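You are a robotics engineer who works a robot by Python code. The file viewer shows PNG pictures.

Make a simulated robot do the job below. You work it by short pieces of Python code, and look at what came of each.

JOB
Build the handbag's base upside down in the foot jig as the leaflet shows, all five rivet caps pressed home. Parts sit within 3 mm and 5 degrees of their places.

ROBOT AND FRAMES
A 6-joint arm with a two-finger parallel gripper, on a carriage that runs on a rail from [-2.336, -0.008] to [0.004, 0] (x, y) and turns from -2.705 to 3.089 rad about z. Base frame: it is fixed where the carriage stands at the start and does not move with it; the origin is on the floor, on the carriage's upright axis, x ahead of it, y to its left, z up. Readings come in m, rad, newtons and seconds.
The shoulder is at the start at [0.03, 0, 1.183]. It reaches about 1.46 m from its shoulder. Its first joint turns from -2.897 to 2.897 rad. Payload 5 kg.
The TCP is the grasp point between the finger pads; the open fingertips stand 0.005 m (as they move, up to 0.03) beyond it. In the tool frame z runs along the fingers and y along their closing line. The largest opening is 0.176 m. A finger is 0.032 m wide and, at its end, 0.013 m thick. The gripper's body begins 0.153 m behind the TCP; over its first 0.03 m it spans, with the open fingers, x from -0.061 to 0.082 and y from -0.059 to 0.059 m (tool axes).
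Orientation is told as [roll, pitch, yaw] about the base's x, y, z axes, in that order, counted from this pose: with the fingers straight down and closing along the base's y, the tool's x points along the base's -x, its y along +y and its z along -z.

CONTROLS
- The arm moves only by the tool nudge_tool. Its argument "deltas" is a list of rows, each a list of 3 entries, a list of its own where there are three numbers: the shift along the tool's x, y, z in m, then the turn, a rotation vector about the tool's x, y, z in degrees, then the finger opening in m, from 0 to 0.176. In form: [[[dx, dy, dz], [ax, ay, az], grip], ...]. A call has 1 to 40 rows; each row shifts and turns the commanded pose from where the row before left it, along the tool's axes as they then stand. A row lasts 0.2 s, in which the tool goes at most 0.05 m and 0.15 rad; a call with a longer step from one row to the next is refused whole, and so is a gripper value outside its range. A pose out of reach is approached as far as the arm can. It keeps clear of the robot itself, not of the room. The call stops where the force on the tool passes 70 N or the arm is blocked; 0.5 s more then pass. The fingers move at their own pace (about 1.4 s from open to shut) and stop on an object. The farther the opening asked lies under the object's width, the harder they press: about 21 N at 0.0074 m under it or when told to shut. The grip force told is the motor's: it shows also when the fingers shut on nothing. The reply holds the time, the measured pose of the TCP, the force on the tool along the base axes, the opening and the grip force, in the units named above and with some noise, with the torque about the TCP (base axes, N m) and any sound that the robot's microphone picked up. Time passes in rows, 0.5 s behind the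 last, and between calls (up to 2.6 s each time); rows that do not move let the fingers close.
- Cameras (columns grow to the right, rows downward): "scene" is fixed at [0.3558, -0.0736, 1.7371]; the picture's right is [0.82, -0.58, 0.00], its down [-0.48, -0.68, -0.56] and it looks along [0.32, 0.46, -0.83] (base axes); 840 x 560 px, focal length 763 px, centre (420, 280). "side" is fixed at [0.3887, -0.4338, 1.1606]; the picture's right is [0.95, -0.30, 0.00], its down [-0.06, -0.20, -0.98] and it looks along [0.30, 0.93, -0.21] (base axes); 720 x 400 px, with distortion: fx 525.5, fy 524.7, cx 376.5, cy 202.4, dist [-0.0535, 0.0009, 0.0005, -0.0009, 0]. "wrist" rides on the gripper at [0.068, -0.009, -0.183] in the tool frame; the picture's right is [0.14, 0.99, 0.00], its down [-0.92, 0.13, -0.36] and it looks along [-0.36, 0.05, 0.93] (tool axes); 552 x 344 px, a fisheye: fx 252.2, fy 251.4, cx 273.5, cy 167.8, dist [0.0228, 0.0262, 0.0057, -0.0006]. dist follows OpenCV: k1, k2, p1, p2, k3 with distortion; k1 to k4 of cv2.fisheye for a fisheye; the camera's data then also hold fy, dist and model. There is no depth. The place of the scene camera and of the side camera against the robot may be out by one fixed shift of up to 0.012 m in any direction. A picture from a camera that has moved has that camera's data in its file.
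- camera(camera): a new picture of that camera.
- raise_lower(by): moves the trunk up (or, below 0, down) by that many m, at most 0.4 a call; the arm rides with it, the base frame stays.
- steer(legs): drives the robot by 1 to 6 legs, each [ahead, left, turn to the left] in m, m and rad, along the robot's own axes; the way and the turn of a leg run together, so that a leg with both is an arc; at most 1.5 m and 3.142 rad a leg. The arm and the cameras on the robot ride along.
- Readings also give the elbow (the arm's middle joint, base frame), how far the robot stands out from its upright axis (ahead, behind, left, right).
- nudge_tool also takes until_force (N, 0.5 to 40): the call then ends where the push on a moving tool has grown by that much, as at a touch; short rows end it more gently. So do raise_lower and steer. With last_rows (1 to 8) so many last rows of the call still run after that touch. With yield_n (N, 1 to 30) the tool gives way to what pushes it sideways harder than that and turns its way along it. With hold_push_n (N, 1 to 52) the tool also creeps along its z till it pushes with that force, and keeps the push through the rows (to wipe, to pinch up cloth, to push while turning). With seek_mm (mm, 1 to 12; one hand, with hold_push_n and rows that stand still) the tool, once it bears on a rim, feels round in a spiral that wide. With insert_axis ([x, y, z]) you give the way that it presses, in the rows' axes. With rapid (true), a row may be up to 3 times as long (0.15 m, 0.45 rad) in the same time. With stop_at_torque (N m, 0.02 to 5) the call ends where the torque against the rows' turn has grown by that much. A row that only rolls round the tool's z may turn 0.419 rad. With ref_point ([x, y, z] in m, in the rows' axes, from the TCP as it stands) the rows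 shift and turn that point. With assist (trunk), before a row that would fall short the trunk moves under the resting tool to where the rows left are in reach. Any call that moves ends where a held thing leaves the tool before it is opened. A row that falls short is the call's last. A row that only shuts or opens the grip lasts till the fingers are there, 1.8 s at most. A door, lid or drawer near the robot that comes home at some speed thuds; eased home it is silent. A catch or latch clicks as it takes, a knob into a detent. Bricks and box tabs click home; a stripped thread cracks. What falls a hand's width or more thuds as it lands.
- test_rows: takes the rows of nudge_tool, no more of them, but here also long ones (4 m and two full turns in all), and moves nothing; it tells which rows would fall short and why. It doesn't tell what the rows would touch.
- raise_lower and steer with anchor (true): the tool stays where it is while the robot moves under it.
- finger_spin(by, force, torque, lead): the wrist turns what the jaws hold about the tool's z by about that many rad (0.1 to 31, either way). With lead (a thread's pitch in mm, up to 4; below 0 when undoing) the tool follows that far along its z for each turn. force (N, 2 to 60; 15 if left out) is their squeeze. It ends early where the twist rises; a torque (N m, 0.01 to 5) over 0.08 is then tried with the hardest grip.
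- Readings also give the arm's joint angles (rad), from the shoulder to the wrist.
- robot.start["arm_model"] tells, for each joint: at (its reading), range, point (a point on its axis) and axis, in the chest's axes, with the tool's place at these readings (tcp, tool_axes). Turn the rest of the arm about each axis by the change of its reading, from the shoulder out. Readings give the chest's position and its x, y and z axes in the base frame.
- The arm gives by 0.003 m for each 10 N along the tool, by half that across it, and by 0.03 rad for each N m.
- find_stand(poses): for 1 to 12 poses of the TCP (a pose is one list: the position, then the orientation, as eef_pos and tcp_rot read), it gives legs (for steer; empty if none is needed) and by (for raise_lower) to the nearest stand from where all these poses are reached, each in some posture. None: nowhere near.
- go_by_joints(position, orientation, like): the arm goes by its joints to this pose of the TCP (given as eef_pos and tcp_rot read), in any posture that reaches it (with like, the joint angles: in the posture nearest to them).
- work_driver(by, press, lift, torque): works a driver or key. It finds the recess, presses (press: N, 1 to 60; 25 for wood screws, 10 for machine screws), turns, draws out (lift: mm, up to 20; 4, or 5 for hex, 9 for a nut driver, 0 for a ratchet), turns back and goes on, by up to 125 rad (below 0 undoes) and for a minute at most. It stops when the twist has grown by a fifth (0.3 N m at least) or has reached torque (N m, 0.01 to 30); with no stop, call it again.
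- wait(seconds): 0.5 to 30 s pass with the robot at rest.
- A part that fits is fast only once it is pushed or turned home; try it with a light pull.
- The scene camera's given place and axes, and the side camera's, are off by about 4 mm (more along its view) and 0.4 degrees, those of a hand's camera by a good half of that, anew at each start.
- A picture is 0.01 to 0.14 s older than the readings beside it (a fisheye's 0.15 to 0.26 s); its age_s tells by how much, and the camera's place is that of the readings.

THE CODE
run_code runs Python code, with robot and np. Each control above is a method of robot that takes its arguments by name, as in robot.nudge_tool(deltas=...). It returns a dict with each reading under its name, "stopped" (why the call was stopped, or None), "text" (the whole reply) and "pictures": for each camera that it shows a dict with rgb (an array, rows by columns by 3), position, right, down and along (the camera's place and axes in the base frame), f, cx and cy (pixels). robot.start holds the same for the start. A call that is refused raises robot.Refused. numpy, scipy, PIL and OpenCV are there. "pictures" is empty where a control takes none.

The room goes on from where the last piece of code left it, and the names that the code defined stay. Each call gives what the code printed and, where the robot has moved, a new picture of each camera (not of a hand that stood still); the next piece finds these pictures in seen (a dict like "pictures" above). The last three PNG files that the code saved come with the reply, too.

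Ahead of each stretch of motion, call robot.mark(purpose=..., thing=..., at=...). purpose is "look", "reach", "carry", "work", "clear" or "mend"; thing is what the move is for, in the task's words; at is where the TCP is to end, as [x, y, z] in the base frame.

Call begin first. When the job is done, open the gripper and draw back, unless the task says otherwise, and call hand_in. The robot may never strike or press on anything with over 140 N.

Request:
begin()

```text
The code runs in /workdir/runs/start0.
clock: 0.0
eef_pos: [0.5406, 0.3976, 1.1799]
tcp_rot: [0.001, -0.001, -0.001]
wrist_force: [0.6, 0.5, 0.1]
ft_torque: [-0.06, 0.02, 0.02]
finger_gap: 0.1761
grasp_force: 0.0
joint angles: [-0.661, 0.339, 0.0, 1.932, 0.0, 0.871, 0.661]
elbow: [0.2325, 0.1587, 1.7807]
trunk travel left (down, up): [-0.15, 0.2]
robot x, y, heading: [0.0014, 0.0022, 0.0]
stands out: [0.613, 2.567, 0.517, 0.247]
chest position: [-0.0002, -0.0008, 1.1821]
chest axes: [[1.0, 0.0, 0.0], [0.0, 1.0, 0.0], [0.0, 0.0, 1.0]]
at 0 s; pictures: scene, wrist, side
```

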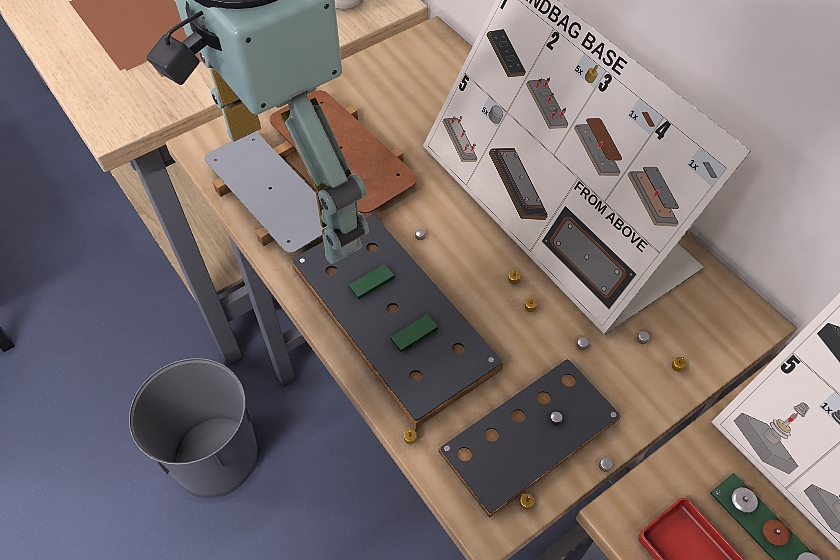

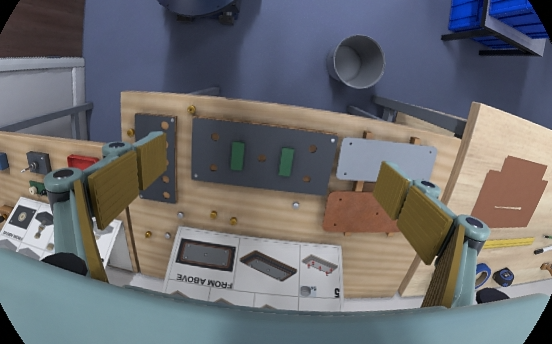

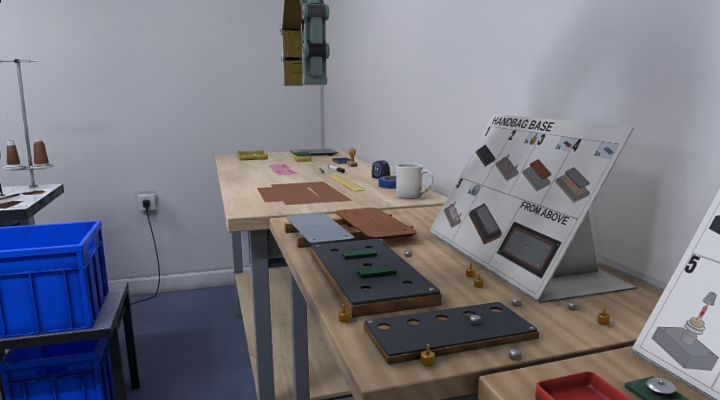

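```python
import numpy as np, cv2
from PIL import Image
print(robot.start.keys())
P=robot.start['pictures']
for k,v in P.items():
    print(k,{a:(b if a!='rgb' else b.shape) for a,b in v.items()})
print(robot.start['arm_model'])
def crop(img,x0,y0,x1,y1,s,name):
    im=Image.fromarray(img).crop((x0,y0,x1,y1)).resize((int((x1-x0)*s),int((y1-y0)*s)),Image.LANCZOS); im.save(name)
sc=P['scene']['rgb']
crop(sc,410,0,770,340,4,'a.png')
crop(sc,180,70,520,450,3.5,'b.png')
crop(sc,380,210,720,540,4,'c.png')
```

```text
dict_keys(['stopped', 'text', 'clock', 'eef_pos', 'tcp_rot', 'wrist_force', 'ft_torque', 'finger_gap', 'grasp_force', 'joint angles', 'elbow', 'trunk travel left (down, up)', 'robot x, y, heading', 'stands out', 'chest position', 'chest axes', 'pictures', 'arm_model'])
scene {'position': array([ 0.3558, -0.0736,  1.7371]), 'right': array([ 0.8161, -0.5779,  0.    ]), 'down': array([-0.4797, -0.6776, -0.5575]), 'along': array([ 0.3221,  0.455 , -0.8302]), 'f': 762.9, 'cx': 420.0, 'cy': 280.0, 'age_s': 0.117, 'rgb': (560, 840, 3)}
wrist {'position': array([0.474 , 0.3867, 1.362 ]), 'right': array([-0.1369,  0.9906,  0.0019]), 'down': array([0.923 , 0.1268, 0.3633]), 'along': array([ 0.3596,  0.0516, -0.9316]), 'f': 252.2, 'cx': 273.5, 'cy': 167.8, 'fy': 251.4, 'dist': array([ 0.0228,  0.0262,  0.0057, -0.0006]), 'model': 'fisheye', 'age_s': 0.259, 'rgb': (344, 552, 3)}
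side {'position': array([ 0.3887, -0.4338,  1.1606]), 'right': array([ 0.9525, -0.3045,  0.    ]), 'down': array([-0.0642, -0.2009, -0.9775]), 'along': array([ 0.2977,  0.9311, -0.2109]), 'f': 525.5, 'cx': 376.5, 'cy': 202.4, 'fy': 524.7, 'dist': array([-0.0535,  0.0009,  0.0005, -0.0009,  0.    ]), 'model': 'radial', 'age_s': 0.121, 'rgb': (400, 720, 3)}
{'at': [-0.66078, 0.33894, 0.0, 1.93138, 0.0, 0.87109, 0.66061], 'range': [[-2.86234, 2.86234], [-1.46608, 2.05949], [0.0, 0.0], [0.03491, 2.56563], [-2.86234, 2.86234], [-2.00713, 2.00713], [-3.00197, 3.00197]], 'point': [[0.03, 0.0, -0.178], [0.03, 0.0, 0.0], [0.0812, 0.0398, 0.1838], [0.234, 0.1586, 0.5977], [0.3479, 0.2471, 0.5352], [0.5411, 0.3973, 0.3293], [0.5411, 0.3973, 0.2593]], 'axis': [[0.0, 0.0, -1.0], [-0.6137, 0.7895, 0.0], [0.0, 0.0, 0.0], [-0.6137, 0.7895, 0.0], [0.6042, 0.4696, -0.6438], [-0.6137, 0.7895, 0.0], [0.0002, 0.0001, -1.0]], 'slides': [False, False, False, False, False, False, False], 'tcp': [0.5412, 0.3973, -0.0037], 'tool_axes': [[-1.0, -0.0001, -0.0002], [-0.0001, 1.0, 0.0001], [0.0002, 0.0001, -1.0]]}
at 0 s; pictures: a.png, b.png, c.png
```

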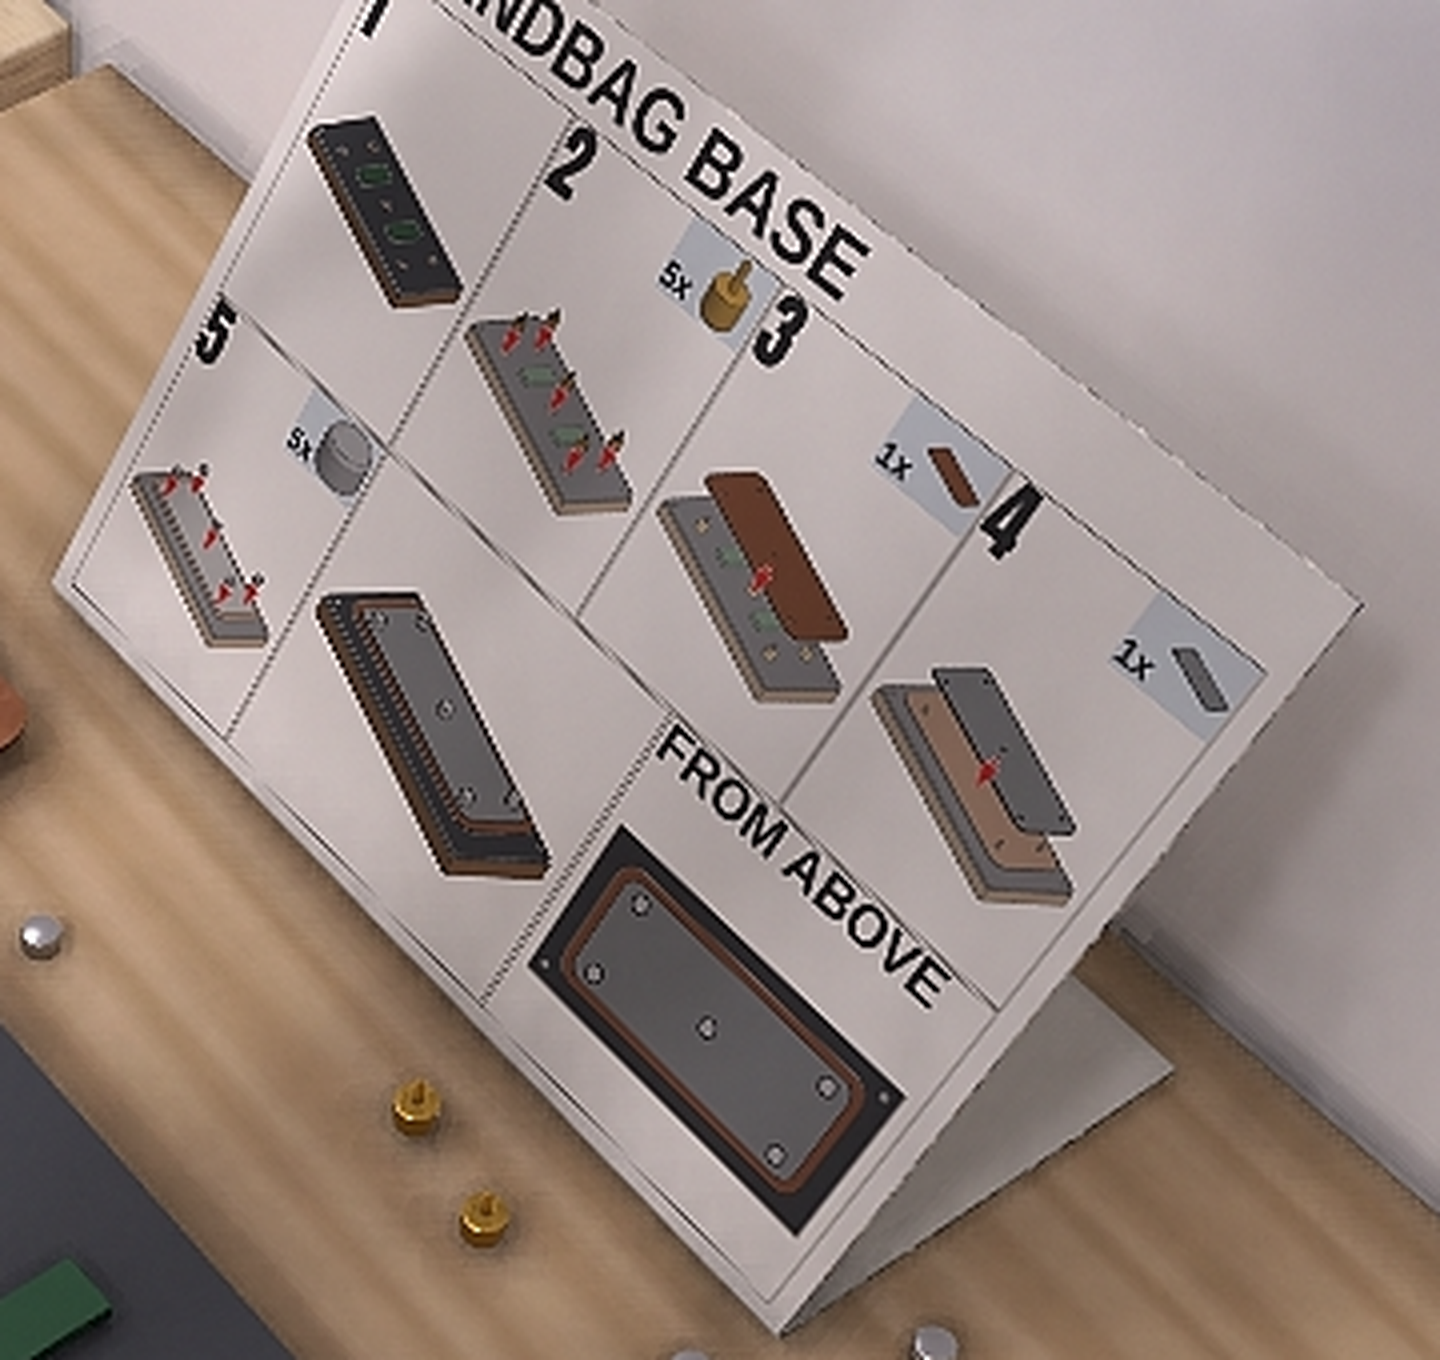

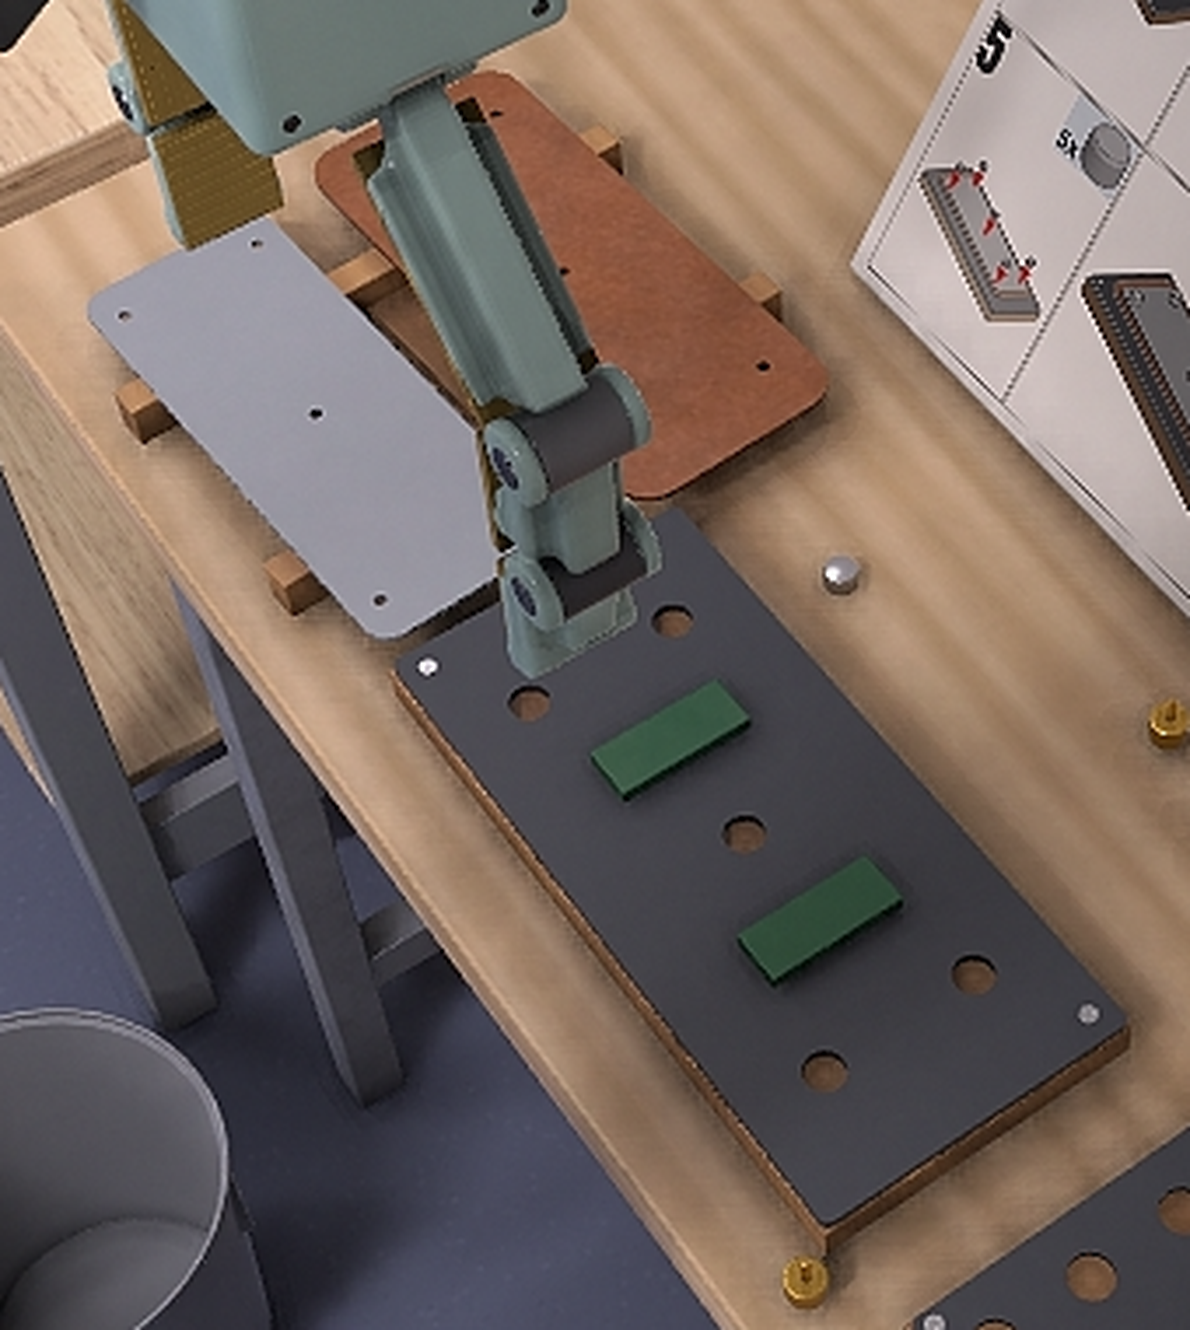

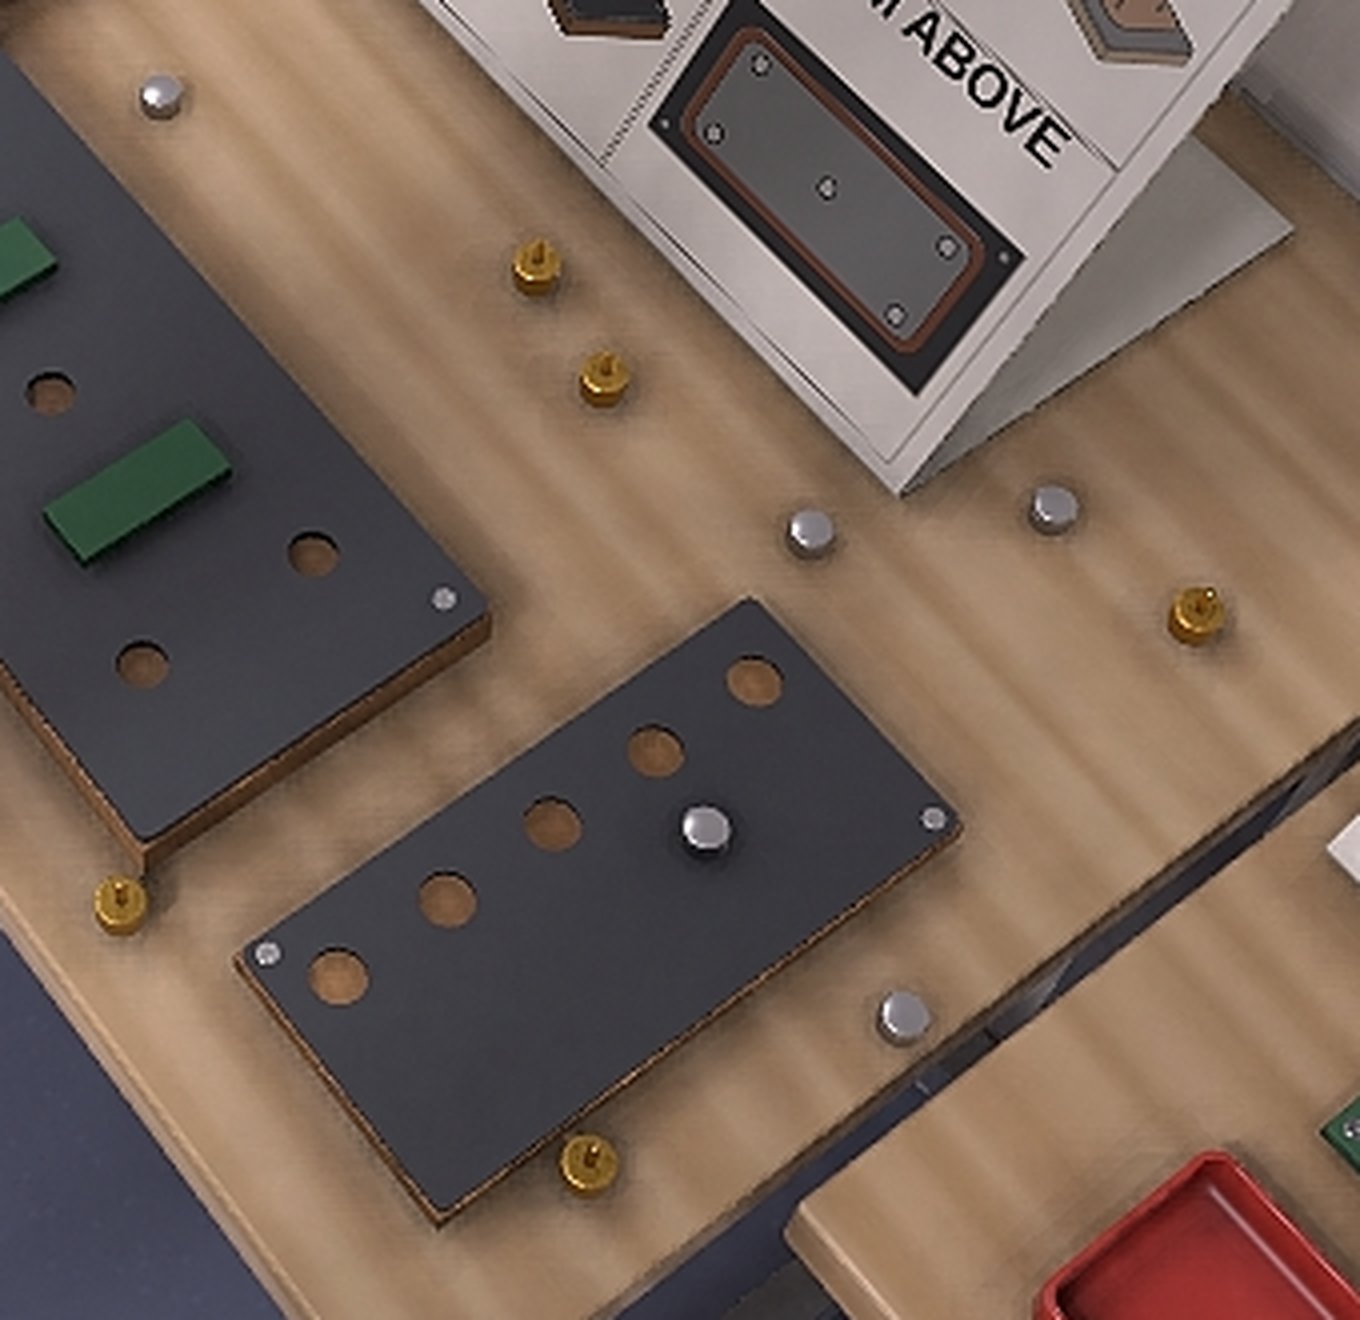

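```python
def avg(cam,n=6):
    ims=[];
    for i in range(n):
        r=robot.camera(camera=cam); p=r['pictures'][cam]; ims.append(p['rgb'].astype(np.float32))
    q=dict(p); q['rgb']=np.clip(np.mean(ims,0)+.5,0,255).astype(np.uint8); q['fl']=np.mean(ims,0); return q
S0=avg('scene');D0=avg('side');W0=avg('wrist')
print(r if False else W0['position'],W0['right'],W0['down'],W0['along'])
crop(D0['rgb'],270,190,630,390,4.5,'a.png')
crop(W0['rgb'],110,80,450,300,5,'b.png')
crop(D0['rgb'],420,100,640,310,6,'c.png')
```

```text
[0.474  0.3867 1.362 ] [-0.1369  0.9906  0.0019] [0.923  0.1268 0.3633] [ 0.3596  0.0516 -0.9316]
at 0 s; pictures: a.png, b.png, c.png
```

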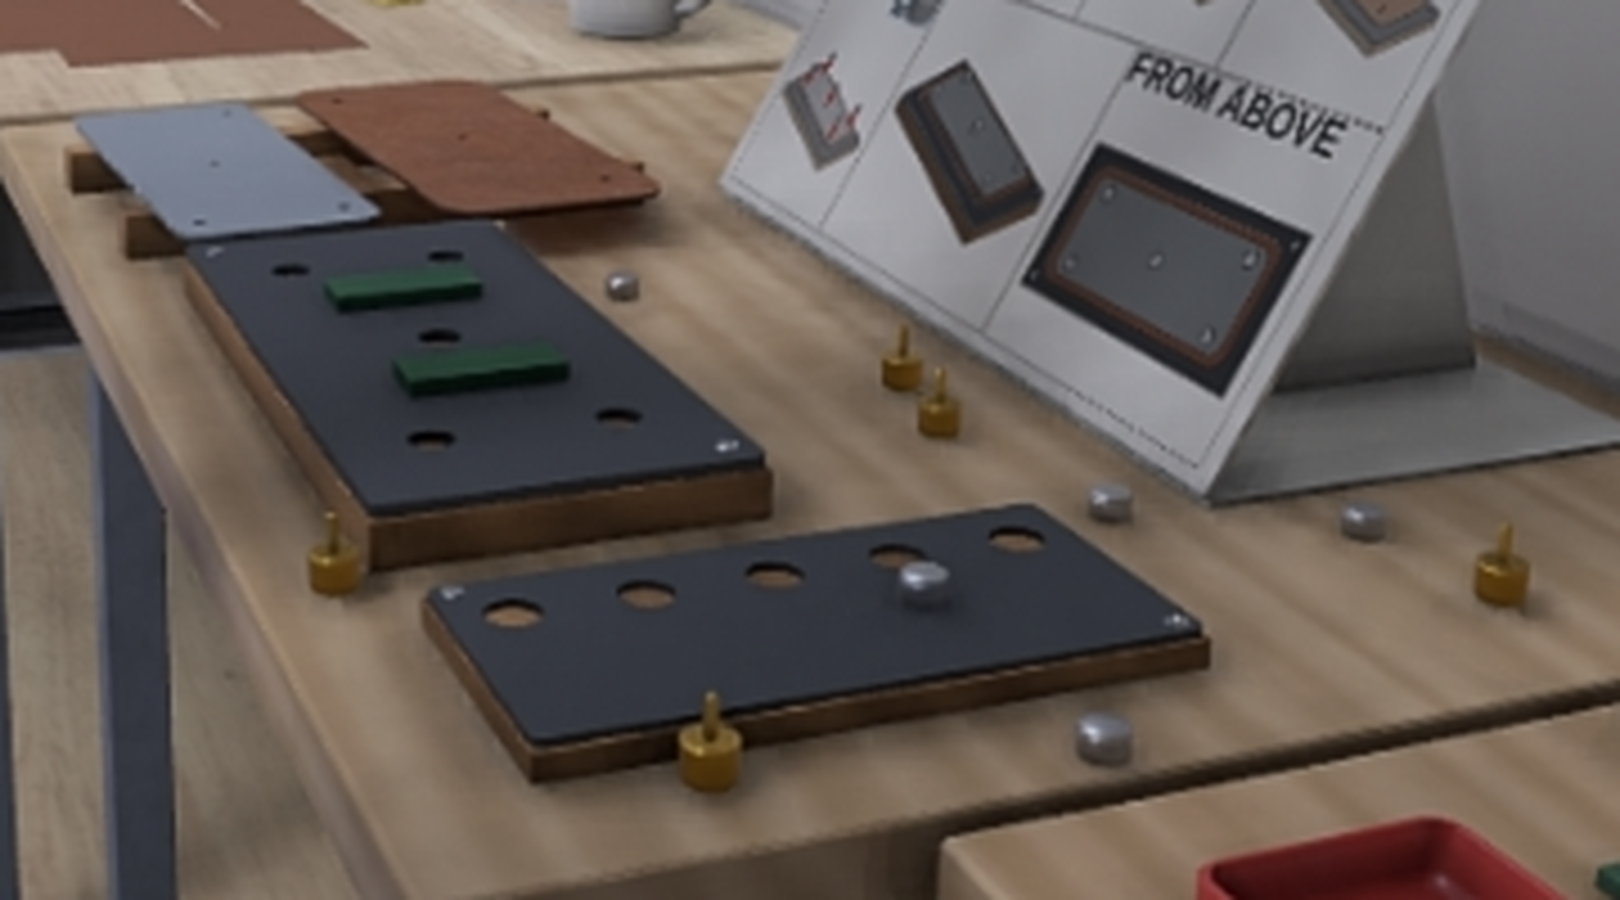

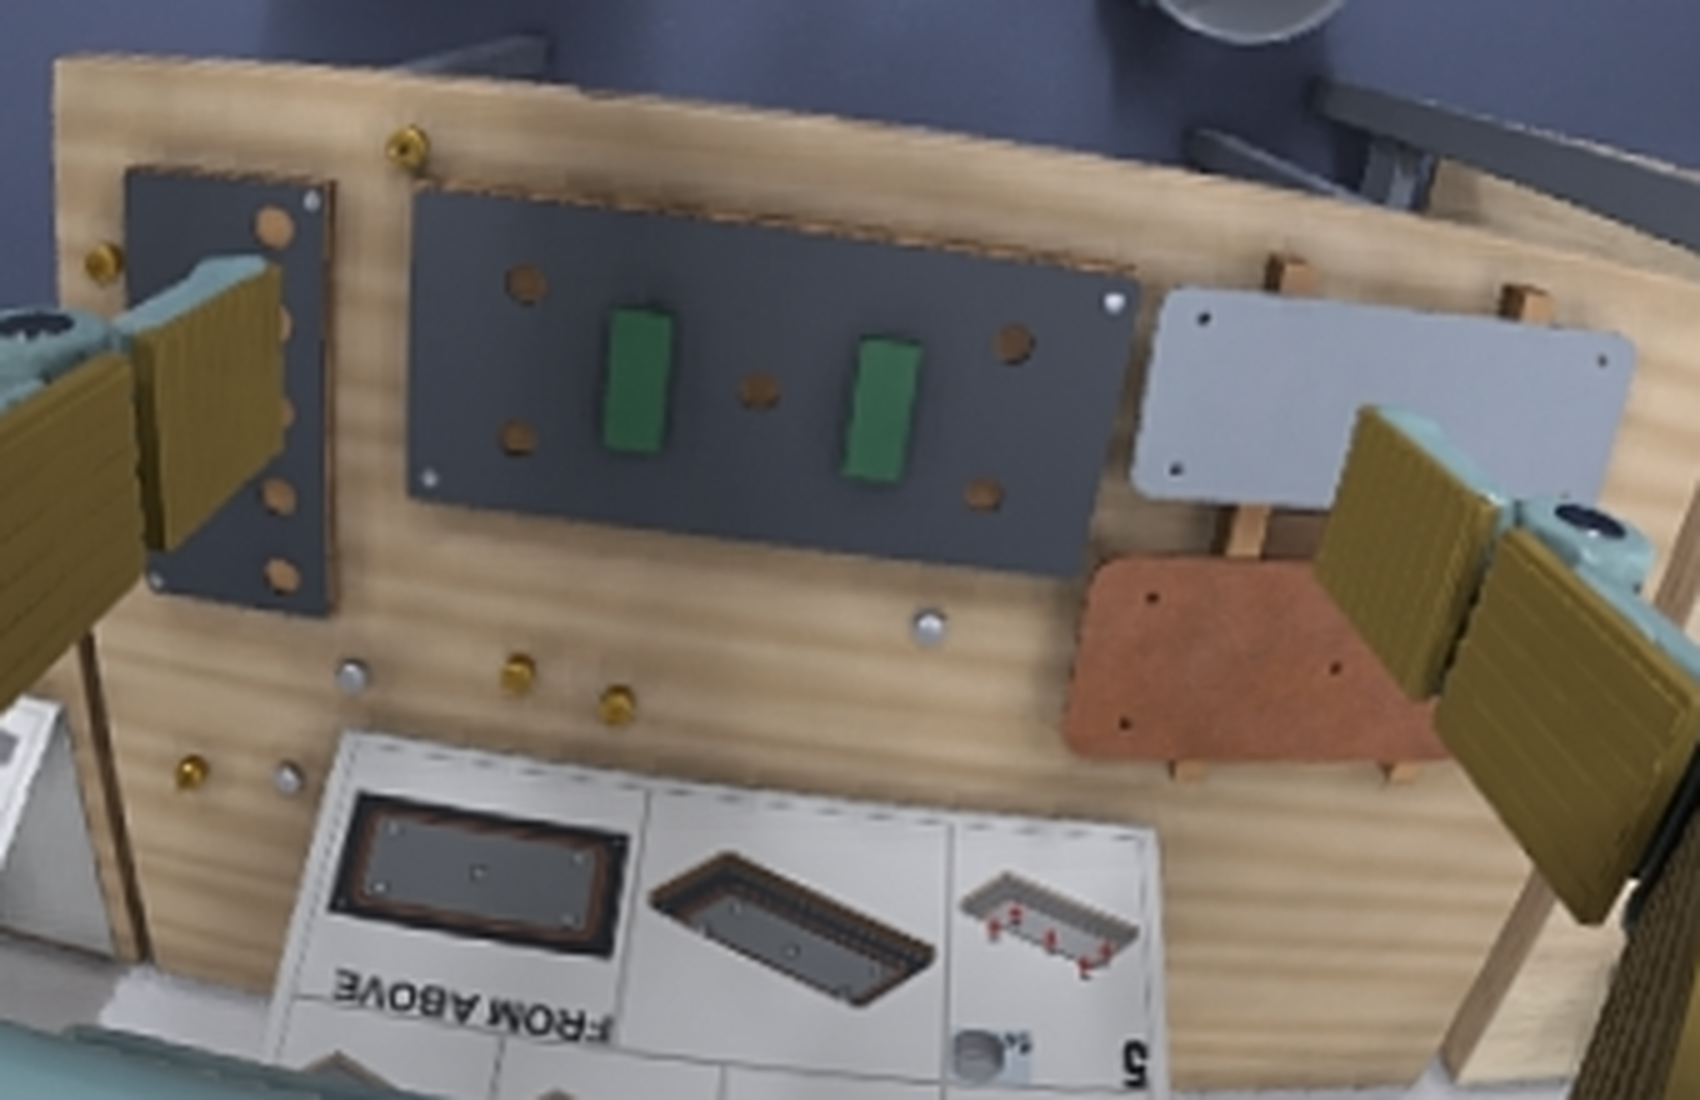

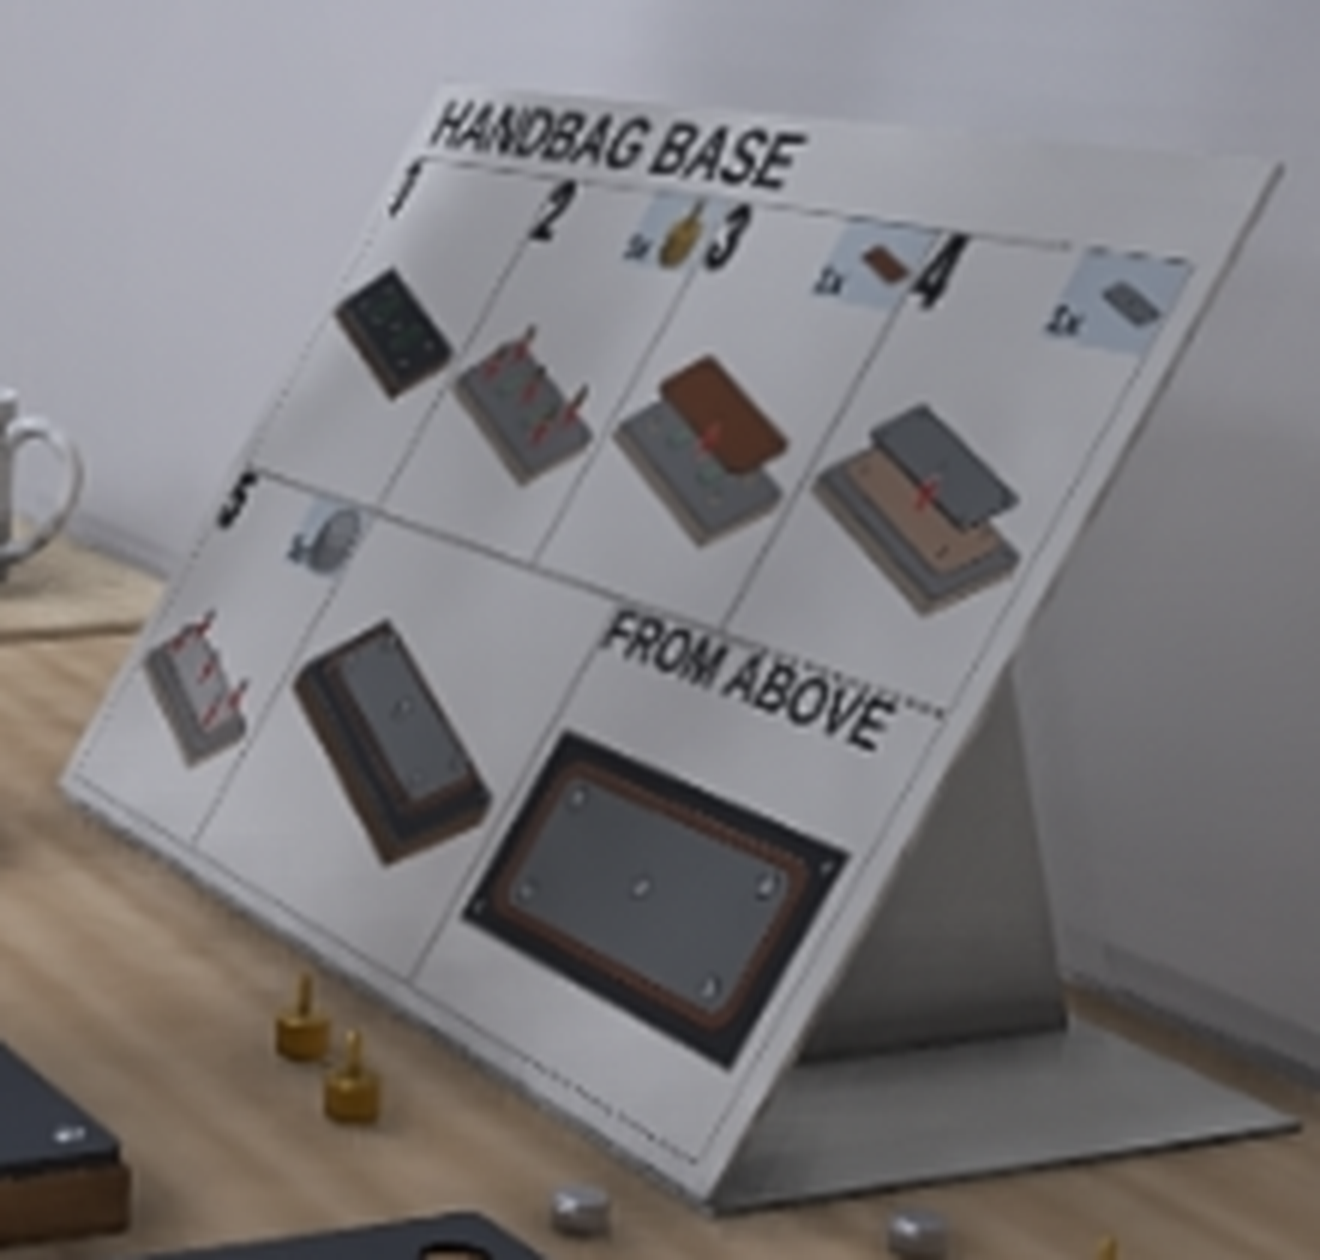

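```python
from scipy.spatial.transform import Rotation as Rot
from scipy.optimize import least_squares
def camR(c):
    R=np.array([c['right'],c['down'],c['along']],float); u,s,vt=np.linalg.svd(R); return u@vt
def proj(c,X):
    X=np.atleast_2d(X).astype(float); Y=(X-c['position'])@camR(c).T
    fx=c['f'];fy=c.get('fy',fx); m=c.get('model')
    if m=='fisheye':
        r=np.hypot(Y[:,0],Y[:,1]); th=np.arctan2(r,Y[:,2]); k=c['dist']
        td=th*(1+k[0]*th**2+k[1]*th**4+k[2]*th**6+k[3]*th**8); s=td/np.maximum(r,1e-12)
        x=Y[:,0]*s;y=Y[:,1]*s
    else:
        x=Y[:,0]/Y[:,2];y=Y[:,1]/Y[:,2]
        if m=='radial':
            k1,k2,p1,p2,k3=c['dist'];r2=x*x+y*y;d=1+k1*r2+k2*r2**2+k3*r2**3
            x,y=x*d+2*p1*x*y+p2*(r2+2*x*x),y*d+p1*(r2+2*y*y)+2*p2*x*y
    return np.c_[fx*x+c['cx'],fy*y+c['cy']]
def ray(c,uv):
    uv=np.atleast_2d(uv).astype(float);fx=c['f'];fy=c.get('fy',fx); m=c.get('model')
    K=np.array([[fx,0,c['cx']],[0,fy,c['cy']],[0,0,1.]])
    if m=='fisheye':
        x=(uv[:,0]-c['cx'])/fx;y=(uv[:,1]-c['cy'])/fy;td=np.hypot(x,y);th=td.copy();k=c['dist']
        for i in range(20): th=td/(1+k[0]*th**2+k[1]*th**4+k[2]*th**6+k[3]*th**8)
        s=np.sin(th)/np.maximum(td,1e-12);d=np.c_[x*s,y*s,np.cos(th)]
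    elif m=='radial':
        p=cv2.undistortPoints(uv[:,None],K,np.array(c['dist']))[:,0];d=np.c_[p,np.ones(len(p))]
    else: d=np.c_[(uv[:,0]-c['cx'])/fx,(uv[:,1]-c['cy'])/fy,np.ones(len(uv))]
    d=d@camR(c);return d/np.linalg.norm(d,axis=1)[:,None]
def onz(c,uv,z):
    d=ray(c,uv);t=(z-c['position'][2])/d[:,2];return c['position']+d*t[:,None]
def tri(obs):
    A=np.zeros((3,3));b=np.zeros(3)
    for c,uv in obs:
        d=ray(c,uv)[0];M=np.eye(3)-np.outer(d,d);A+=M;b+=M@c['position']
    return np.linalg.solve(A,b)
# pixel coordinates read from crops; convert: u = x0 + X/s (continuous, edge origin)
def cs(X,Y,x0,y0,s): return (x0+X/s,y0+Y/s)
b=lambda X,Y:cs(X,Y,180,70,3.5); c_=lambda X,Y:cs(X,Y,380,210,4); d_=lambda X,Y:cs(X,Y,270,190,4.5); w_=lambda X,Y:cs(X,Y,110,80,5)
F={
'jFL':dict(s=b(530,704),d=d_(290,270),w=w_(1014,344)),
'jFR':dict(s=b(672,621),d=d_(446,257),w=w_(983,494)),
'jC':dict(s=b(744,833),d=d_(439,337),w=w_(759,391)),
'jNL':dict(s=b(824,1071),d=d_(431,439),w=w_(525,284)),
'jNR':dict(s=b(974,974),d=d_(618,416),w=w_(517,437)),
'js1':dict(s=b(428,666),d=d_(214,251),w=w_(1114,301)),
'js2':dict(s=b(1089,1014),d=d_(727,445),w=w_(429,478)),
't1':dict(s=c_(339,976),d=d_(513,613),w=w_(274,227)),
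't4':dict(s=c_(656,750),d=d_(898,557),w=w_(278,495)),
't5':dict(s=c_(754,680),d=d_(1016,539),w=w_(282,575)),
'ts1':dict(s=c_(268,953),d=d_(452,593),w=w_(312,201)),
'ts2':dict(s=c_(933,818),d=d_(1177,620),w=w_(156,580)),
'gNL':dict(s=b(379,600),d=d_(199,222),w=w_(1204,318)),
'gNR':dict(d=d_(345,207),w=w_(1176,469)),
'gC':dict(s=b(316,413),d=d_(214,163)),
'gFL':dict(s=b(125,316),w=w_(1602,360)),
'gFR':dict(s=b(256,244),d=d_(227,113)),
'lNR':dict(s=b(763,366),d=d_(606,178),w=w_(1125,723)),
'lC':dict(s=b(564,271),d=d_(463,136),w=w_(1335,667)),
'cap1':dict(s=b(841,573),d=d_(622,286),w=w_(928,626)),
'cap2':dict(s=c_(811,533),d=d_(1109,502),w=w_(352,676)),
'cap3':dict(s=c_(1054,510),d=d_(1362,520),w=w_(288,778)),
'cap4':dict(s=c_(706,832),d=d_(925,583)),
'cap5':dict(s=c_(903,1018),d=d_(1104,739)),
'f1':dict(s=c_(537,272),d=d_(901,371),w=w_(618,704)),
'f2':dict(s=c_(604,383),d=d_(939,418),w=w_(518,673)),
'f3':dict(s=c_(1197,617),d=d_(1501,578),w=w_(191,772)),
'f4':dict(s=c_(121,907),d=d_(334,570),w=w_(407,148)),
'f5':dict(s=c_(589,1165),d=d_(710,762),w=w_(104,263)),
}
C0={'s':S0,'d':D0,'w':W0}
for k,v in F.items():
    obs=[(C0[a],np.array(uv)-0.5) for a,uv in v.items()];X=tri(obs)
    print(k,X.round(4),[ (proj(c,X)[0]-uv).round(1) for c,uv in obs])
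```

```text
jFL [0.604  0.4874 0.8679] [array([ 1.3, -1.2]), array([ 2.3, -0.6]), array([ 0.7, -3.2])]
jFR [0.6718 0.4876 0.8683] [array([ 1.5, -0.5]), array([ 2.2, -1.1]), array([ 1., -3.])]
jC [0.6386 0.3872 0.8687] [array([ 1.5, -0.4]), array([ 2.5, -1.2]), array([ 1. , -3.1])]
jNL [0.6055 0.2867 0.8685] [array([ 1.6, -0.5]), array([ 2.7, -1.3]), array([ 1. , -3.1])]
jNR [0.6732 0.2874 0.8691] [array([ 1.2, -0.5]), array([ 2.6, -1.5]), array([ 0.9, -2.8])]
js1 [0.5801 0.5262 0.8672] [array([ 1.3, -0.5]), array([ 2.4, -0.6]), array([ 1. , -3.1])]
js2 [0.6973 0.2492 0.87  ] [array([ 1.3, -0.5]), array([ 2.5, -1.7]), array([ 1. , -2.7])]
t1 [0.5962 0.1713 0.8585] [array([ 1.2, -0.3]), array([ 3.2, -1.4]), array([ 0.9, -2.6])]
t4 [0.722  0.1728 0.859 ] [array([ 1. , -0.2]), array([ 2.9, -2.1]), array([ 1. , -2.4])]
t5 [0.7635 0.1733 0.8593] [array([ 1.1, -0.3]), array([ 2.7, -2.2]), array([ 1. , -2.4])]
ts1 [0.5831 0.1891 0.8589] [array([ 1.4, -0.1]), array([ 3.1, -1.5]), array([ 1. , -2.7])]
ts2 [0.7769 0.1052 0.8607] [array([ 1.4, -0.4]), array([ 2.8, -2.5]), array([ 1. , -2.5])]
gNL [0.5807 0.5653 0.869 ] [array([ 1.6, -1. ]), array([ 2. , -0.4]), array([ 0.8, -3.1])]
gNR [0.6498 0.5688 0.87  ] [array([ 2.6, -0.9]), array([ 0.7, -2.5])]
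gC [0.6052 0.6686 0.8676] [array([-0.6,  0.3]), array([ 0.4, -0.1])]
gFL [0.5744 0.7843 0.8481] [array([ 2.8, -1. ]), array([ 0.8, -1.7])]
gFR [0.6325 0.772  0.8669] [array([-0.2,  0.1]), array([ 0.2, -0. ])]
lNR [0.7776 0.5768 0.8721] [array([ 1.5, -0.8]), array([ 1.8, -1.3]), array([ 0.8, -2.9])]
lC [0.7373 0.6744 0.8718] [array([ 1.3, -0.9]), array([ 1.7, -1. ]), array([ 0.7, -2.8])]
cap1 [0.7485 0.4784 0.8514] [array([ 1.2, -0.2]), array([ 2.1, -1.4]), array([ 1. , -2.7])]
cap2 [0.8181 0.2051 0.8524] [array([ 1.1, -0.4]), array([ 2.7, -2.4]), array([ 1. , -2.6])]
cap3 [0.89   0.1655 0.8524] [array([ 0.8, -0.7]), array([ 2.9, -2.6]), array([ 0.9, -2.5])]
cap4 [0.7126 0.143  0.8621] [array([-1.2,  0.4]), array([ 1.2, -0.3])]
cap5 [0.7269 0.0665 0.8479] [array([-1.5,  0.4]), array([ 1.5, -0.3])]
f1 [0.8099 0.3384 0.8539] [array([ 1. , -0.8]), array([ 2.5, -1.8]), array([ 0.8, -2.8])]
f2 [0.7999 0.2895 0.8537] [array([ 1.3, -0.8]), array([ 2.6, -2. ]), array([ 0.9, -2.9])]
f3 [0.8976 0.109  0.8548] [array([ 0.7, -0.4]), array([ 2.9, -2.7]), array([ 0.9, -2.2])]
f4 [0.5571 0.2287 0.8526] [array([ 1.8, -0.1]), array([ 3.1, -1.4]), array([ 1.1, -3. ])]
f5 [0.6218 0.0837 0.8533] [array([1.3, 0.6]), array([ 3.9, -2.6]), array([ 1.2, -2.5])]
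at 0 s; pictures: none, as the robot has not moved
```

```python
import copy
def lin(im): return (im/255.)**2.2
def img(c): return c['fl'] if 'fl' in c else c['rgb'].astype(np.float32)
def cent(c,uv,rad,kind,it=3):
    I=img(c); uv=np.array(uv,float)
    if kind=='brown': s=I[...,0]-I[...,2]
    elif kind=='bright': s=I.mean(2)
    elif kind=='dark': s=-I.mean(2)
    elif kind=='gold': s=(I[...,0]+I[...,1]-2*I[...,2])/(I.sum(2)+20)
    rad=np.array(rad,float)*np.ones(2)
    for i in range(it):
        R=int(rad.max()+4);x0=int(round(uv[0]));y0=int(round(uv[1]))
        if x0-R<0 or y0-R<0 or x0+R>=I.shape[1] or y0+R>=I.shape[0]: return None
        yy,xx=np.mgrid[y0-R:y0+R+1,x0-R:x0+R+1];p=s[y0-R:y0+R+1,x0-R:x0+R+1]
        d=np.hypot((xx-uv[0])/rad[0],(yy-uv[1])/rad[1]);d2=np.hypot((xx-uv[0])/(rad[0]+2),(yy-uv[1])/(rad[1]+2))
        bg=np.median(p[(d>1)&(d2<=1)]);m=d<=1
        top=np.percentile(p[m],95 if kind in('brown','gold') else 100)
        w=np.clip((p-bg)/(top-bg+1e-9),0,1); w=np.clip((w-0.15)/0.6,0,1)*m
        if w.sum()<=0: return None
        uv=np.array([(w*xx).sum(),(w*yy).sum()])/w.sum()
    return uv
OBS=[]  # (view,name,uv,sigma)
for k,v in F.items():
    for a,uv in v.items():
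        uv=np.array(uv)-.5;c=C0[a]
        if k.startswith(('js','ts')): u=cent(c,uv,{'s':5,'d':(5,3.2),'w':3.6}[a],'bright');sg=.3
        elif k[0] in 'jt':
            if a=='d' and k[0]=='j': u=uv;sg=.8
            else: u=cent(c,uv,{'s':9,'d':(9,5),'w':6}[a],'brown');sg=.2
        elif k[0] in 'gl': u=cent(c,uv,{'s':3.5,'d':(3.5,2.2),'w':3}[a],'dark');sg=.25
        else: u=uv;sg=.7
        if k=='t4' and a=='d': u=uv;sg=1.
        print(k,a,(u-uv).round(2),end=' | ')
        OBS.append([a,k,u,sg])
    print()
```

```text
jFL s [0.42 0.43] | jFL d [0. 0.] | jFL w [-0.25 -0.16] | 
jFR s [0.74 0.81] | jFR d [0. 0.] | jFR w [0.   0.16] | 
jC s [0.49 1.17] | jC d [0. 0.] | jC w [ 0.13 -0.14] | 
jNL s [0.35 0.88] | jNL d [0. 0.] | jNL w [ 0.4  -0.13] | 
jNR s [0.19 1.  ] | jNR d [0. 0.] | jNR w [0.12 0.16] | 
js1 s [-0.    0.26] | js1 d [-0.03  0.09] | js1 w [0.08 0.22] | 
js2 s [0.01 0.02] | js2 d [-0.14  0.24] | js2 w [0.21 0.11] | 
t1 s [-0.08  0.54] | t1 d [-0.07  0.7 ] | t1 w [0.05 0.1 ] | 
t4 s [-0.11  0.78] | t4 d [0. 0.] | t4 w [-0.03  0.02] | 
t5 s [0.19 0.67] | t5 d [0.19 0.63] | t5 w [0.05 0.16] | 
ts1 s [-0.14  0.21] | ts1 d [-0.45 -0.29] | ts1 w [-0.03 -0.04] | 
ts2 s [0.16 0.15] | ts2 d [ 3.33 -1.75] | ts2 w [-2.09  3.26] | 
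gNL s [0.32 0.03] | gNL d [0.13 0.17] | gNL w [-0.    0.19] | 
gNR d [-0.16 -0.05] | gNR w [0.11 0.13] | 
gC s [0.04 0.21] | gC d [0.19 0.2 ] | 
gFL s [-0.3  -0.29] | gFL w [0.11 0.2 ] | 
gFR s [ 0.04 -0.04] | gFR d [ 0.71 -1.51] | 
lNR s [0.11 0.12] | lNR d [-0.16  0.25] | lNR w [0.09 0.21] | 
lC s [-0.73  0.59] | lC d [0.   0.34] | lC w [0.08 0.35] | 
cap1 s [0. 0.] | cap1 d [0. 0.] | cap1 w [0. 0.] | 
cap2 s [0. 0.] | cap2 d [0. 0.] | cap2 w [0. 0.] | 
cap3 s [0. 0.] | cap3 d [0. 0.] | cap3 w [0. 0.] | 
cap4 s [0. 0.] | cap4 d [0. 0.] | 
cap5 s [0. 0.] | cap5 d [0. 0.] | 
f1 s [0. 0.] | f1 d [0. 0.] | f1 w [0. 0.] | 
f2 s [0. 0.] | f2 d [0. 0.] | f2 w [0. 0.] | 
f3 s [0. 0.] | f3 d [0. 0.] | f3 w [0. 0.] | 
f4 s [0. 0.] | f4 d [0. 0.] | f4 w [0. 0.] | 
f5 s [0. 0.] | f5 d [0. 0.] | f5 w [0. 0.] |
at 0 s; pictures: none, as the robot has not moved
```

```python
for o in OBS:
    if (o[1],o[0]) in [('ts2','d'),('ts2','w'),('gFR','d'),('lC','s')]: o[2]=np.array(F[o[1]][o[0]])-.5;o[3]=.5
a_=lambda X,Y:cs(X,Y,410,0,4); e_=lambda X,Y:cs(X,Y,420,100,6)
F2={'LBn':dict(s=a_(780,1333),d=e_(710,1215),w=w_(346,731)),
'LBf':dict(s=a_(53,582),d=e_(62,790),w=w_(1157,830)),
'LTn':dict(s=a_(1361,603),d=e_(1281,163)),
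'LFt':dict(s=a_(1173,1070),d=e_(1301,1128)),
'jcNL':dict(s=b(827,1222),d=d_(372,512),w=w_(417,190)),
'jcNR':dict(s=b(1127,1020),d=d_(762,455),w=w_(410,495)),
'jbNR':dict(s=b(1129,1046),d=d_(771,515)),
'tcNL':dict(s=c_(441,1210),d=d_(535,742),w=w_(128,175)),
'tcFR':dict(s=c_(752,598),d=d_(1035,503),w=w_(328,615)),
'tbNR':dict(s=c_(961,835),d=d_(1209,663)),
}
for k,v in F2.items():
    for a,uv in v.items(): OBS.append([a,k,np.array(uv)-.5,.8])
VIEWS={'s':S0,'d':D0,'w':W0}
def adj(c,dp,dr,frame='base'):
    q=dict(c);R=camR(c)
    R2=Rot.from_rotvec(dr).as_matrix().T@R  # rotation in camera axes
    q['right'],q['down'],q['along']=R2
    q['position']=c['position']+(dp if frame=='base' else dp@R);return q
GROUPS=[['jFL','jFR','jC','jNL','jNR'],['js1','js2','jcNL','jcNR'],['t1','t4','t5'],['ts1','ts2','tcNL','tcFR'],['gNL','gNR','gC','gFL','gFR'],['lNR','lC'],['cap1','cap2','cap3','cap5'],['f1','f2','f3','f4','f5']]
def BA(verbose=True):
    names=sorted({o[1] for o in OBS if sum(p[1]==o[1] for p in OBS)>1})
    X0=np.array([tri([(VIEWS[o[0]],o[2]) for o in OBS if o[1]==n]) for n in names]);ix={n:i for i,n in enumerate(names)}
    wv=[k for k in VIEWS if k[0]=='w']
    byv={k:[o for o in OBS if o[0]==k and o[1] in ix] for k in VIEWS}
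    nc=21+6*len(wv)
    def cams(p):
        out={'s':adj(S0,p[0:3]+p[18:21],p[3:6]),'d':adj(D0,p[6:9]+p[18:21],p[9:12])}
        for i,k in enumerate(wv):
            e=p[21+6*i:27+6*i]; out[k]=adj(VIEWS[k],p[12:15]+e[:3],p[15:18]+e[3:],'cam')
        return out
    sig=np.r_[[.004]*3,[.007]*3,[.004]*3,[.007]*3,[.002]*3,[.004]*3,[.007]*3,([.0002]*3+[.0007]*3)*len(wv)]
    def res(p):
        C=cams(p);X=p[nc:].reshape(-1,3);r=[p[:nc]/sig]
        for k,ob in byv.items():
            if ob: r.append(((proj(C[k],X[[ix[o[1]] for o in ob]])-np.array([o[2] for o in ob]))/np.array([o[3] for o in ob])[:,None]).ravel())
        for g in GROUPS:
            z=X[[ix[n] for n in g if n in ix],2]
            if len(z)>1: r.append((z-z.mean())/.0002)
        return np.concatenate(r)
    s=least_squares(res,np.r_[np.zeros(nc),X0.ravel()],x_scale=1e-3,loss='soft_l1',f_scale=2)
    X=s.x[nc:].reshape(-1,3);cov=np.linalg.inv(s.jac.T@s.jac);sd=np.sqrt(np.diag(cov))
    if verbose:
        print('cost',s.cost,len(s.fun)-len(s.x));print('cam mm/mrad',(s.x[:21]*1e3).round(1));print('sd',(sd[:21]*1e3).round(1))
        for n in names: print(n,X[ix[n]].round(4),(sd[nc:].reshape(-1,3)[ix[n]]*1e3).round(1))
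    return cams(s.x),{n:X[ix[n]] for n in names},s.x[:nc]
CC,PT,PC=BA()
```

```text
cost 18.616972496527737 129
cam mm/mrad [ 0.5  0.9  0.3 -1.5  0.9  4.7  1.2 -0.8  1.2 -0.3  1.8  0.7  0.  -0.5
  0.2  2.2  2.3 -0.1  5.4  0.3  4.6]
sd [3.  3.1 3.4 3.4 3.1 2.9 3.  3.4 3.4 1.9 3.1 1.9 2.  2.  1.9 3.2 2.9 3.
 4.  5.1 3.7]
LBf [0.8612 0.6212 0.8518] [4.5 4.5 5.2]
LBn [0.8588 0.2001 0.8502] [4.1 3.  4.8]
LFt [1.0477 0.1983 0.8496] [5.6 3.4 5. ]
LTn [1.0065 0.198  1.1133] [4.9 3.2 3.3]
cap1 [0.7531 0.4788 0.8539] [3.5 3.2 4.6]
cap2 [0.8225 0.2051 0.8539] [3.8 2.9 4.6]
cap3 [0.8942 0.1649 0.8539] [4.2 3.  4.6]
cap4 [0.7184 0.1417 0.8675] [3.3 3.  4.6]
cap5 [0.7321 0.0649 0.8539] [3.3 3.2 4.6]
f1 [0.8143 0.3383 0.8559] [3.7 2.8 4.5]
f2 [0.8039 0.2894 0.8559] [3.6 2.8 4.5]
f3 [0.9022 0.1085 0.8559] [4.3 3.2 4.5]
f4 [0.5608 0.23   0.8559] [2.6 2.6 4.5]
f5 [0.6256 0.0848 0.8559] [2.9 3.1 4.5]
gC [0.6128 0.6667 0.8734] [2.9 4.  4.5]
gFL [0.5721 0.7655 0.8735] [2.9 4.8 4.5]
gFR [0.6399 0.7696 0.8734] [3.2 4.8 4.5]
gNL [0.5851 0.5646 0.8735] [2.7 3.3 4.5]
gNR [0.6526 0.5686 0.8735] [3.  3.4 4.5]
jC [0.6427 0.387  0.8705] [2.8 2.5 4.5]
jFL [0.6083 0.4869 0.8705] [2.7 2.8 4.5]
jFR [0.6765 0.4872 0.8705] [3.  2.9 4.5]
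jNL [0.6093 0.2872 0.8705] [2.7 2.4 4.5]
jNR [0.6773 0.2873 0.8705] [2.9 2.5 4.5]
jbNR [0.7137 0.2389 0.8503] [3.3 2.9 4.8]
jcNL [0.5758 0.2389 0.8719] [2.7 2.6 4.4]
jcNR [0.7108 0.2402 0.8719] [3.2 2.7 4.4]
js1 [0.5841 0.5257 0.8719] [2.7 3.1 4.4]
js2 [0.7015 0.25   0.872 ] [3.  2.6 4.4]
lC [0.7425 0.675  0.874 ] [3.5 4.2 4.5]
lNR [0.7825 0.5773 0.874 ] [3.6 3.5 4.5]
t1 [0.5999 0.172  0.8608] [2.7 2.7 4.4]
t4 [0.7258 0.1727 0.8608] [3.2 2.7 4.5]
t5 [0.7678 0.1729 0.8607] [3.4 2.8 4.5]
tbNR [0.7891 0.0986 0.8508] [3.7 3.2 4.8]
tcFR [0.7867 0.1956 0.8623] [3.6 2.9 4.5]
tcNL [0.5814 0.0989 0.8623] [2.8 3.  4.5]
ts1 [0.5864 0.1901 0.8624] [2.6 2.6 4.4]
ts2 [0.7809 0.1052 0.8623] [3.5 3.  4.5]
at 0 s; pictures: none, as the robot has not moved
```

```python
from PIL import ImageDraw
R0=np.diag([-1.,1,-1])
def toolR(rpy): return Rot.from_euler('xyz',rpy).as_matrix()@R0
def show(c,box,s,name,pts=(),lines=(),gain=1.):
    x0,y0,x1,y1=[int(v) for v in box]
    I=np.clip(img(c)*gain,0,255).astype(np.uint8)
    im=Image.fromarray(I).crop((x0,y0,x1,y1)).resize((int((x1-x0)*s),int((y1-y0)*s)),Image.BICUBIC);d=ImageDraw.Draw(im)
    T=lambda X:(proj(c,X)+.5-[x0,y0])*s
    if len(pts):
        for u in T(np.array(pts)): d.ellipse([u[0]-2,u[1]-2,u[0]+2,u[1]+2],outline=(255,0,0))
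    for L in lines: d.line([tuple(u) for u in T(np.array(L))],fill=(255,0,255),width=1)
    if name: im.save(name)
    return im
st=robot.start;p=np.array(st['eef_pos']);R=toolR(st['tcp_rot'])
pts=[p+R@np.array([sx*.016,sy*yy,.005]) for sx in(-1,1) for sy in(-1,1) for yy in(.088,.101)]
show(CC['d'],(260,0,350,100),10,'a.png',pts,gain=1.5)
show(CC['s'],(190,60,400,290),6,'b.png',pts)
show(CC['w'],(30,100,520,300),3.5,'c.png',pts)
print(robot.wait.__doc__)
```

```text
None
at 0 s; pictures: a.png, b.png, c.png
```

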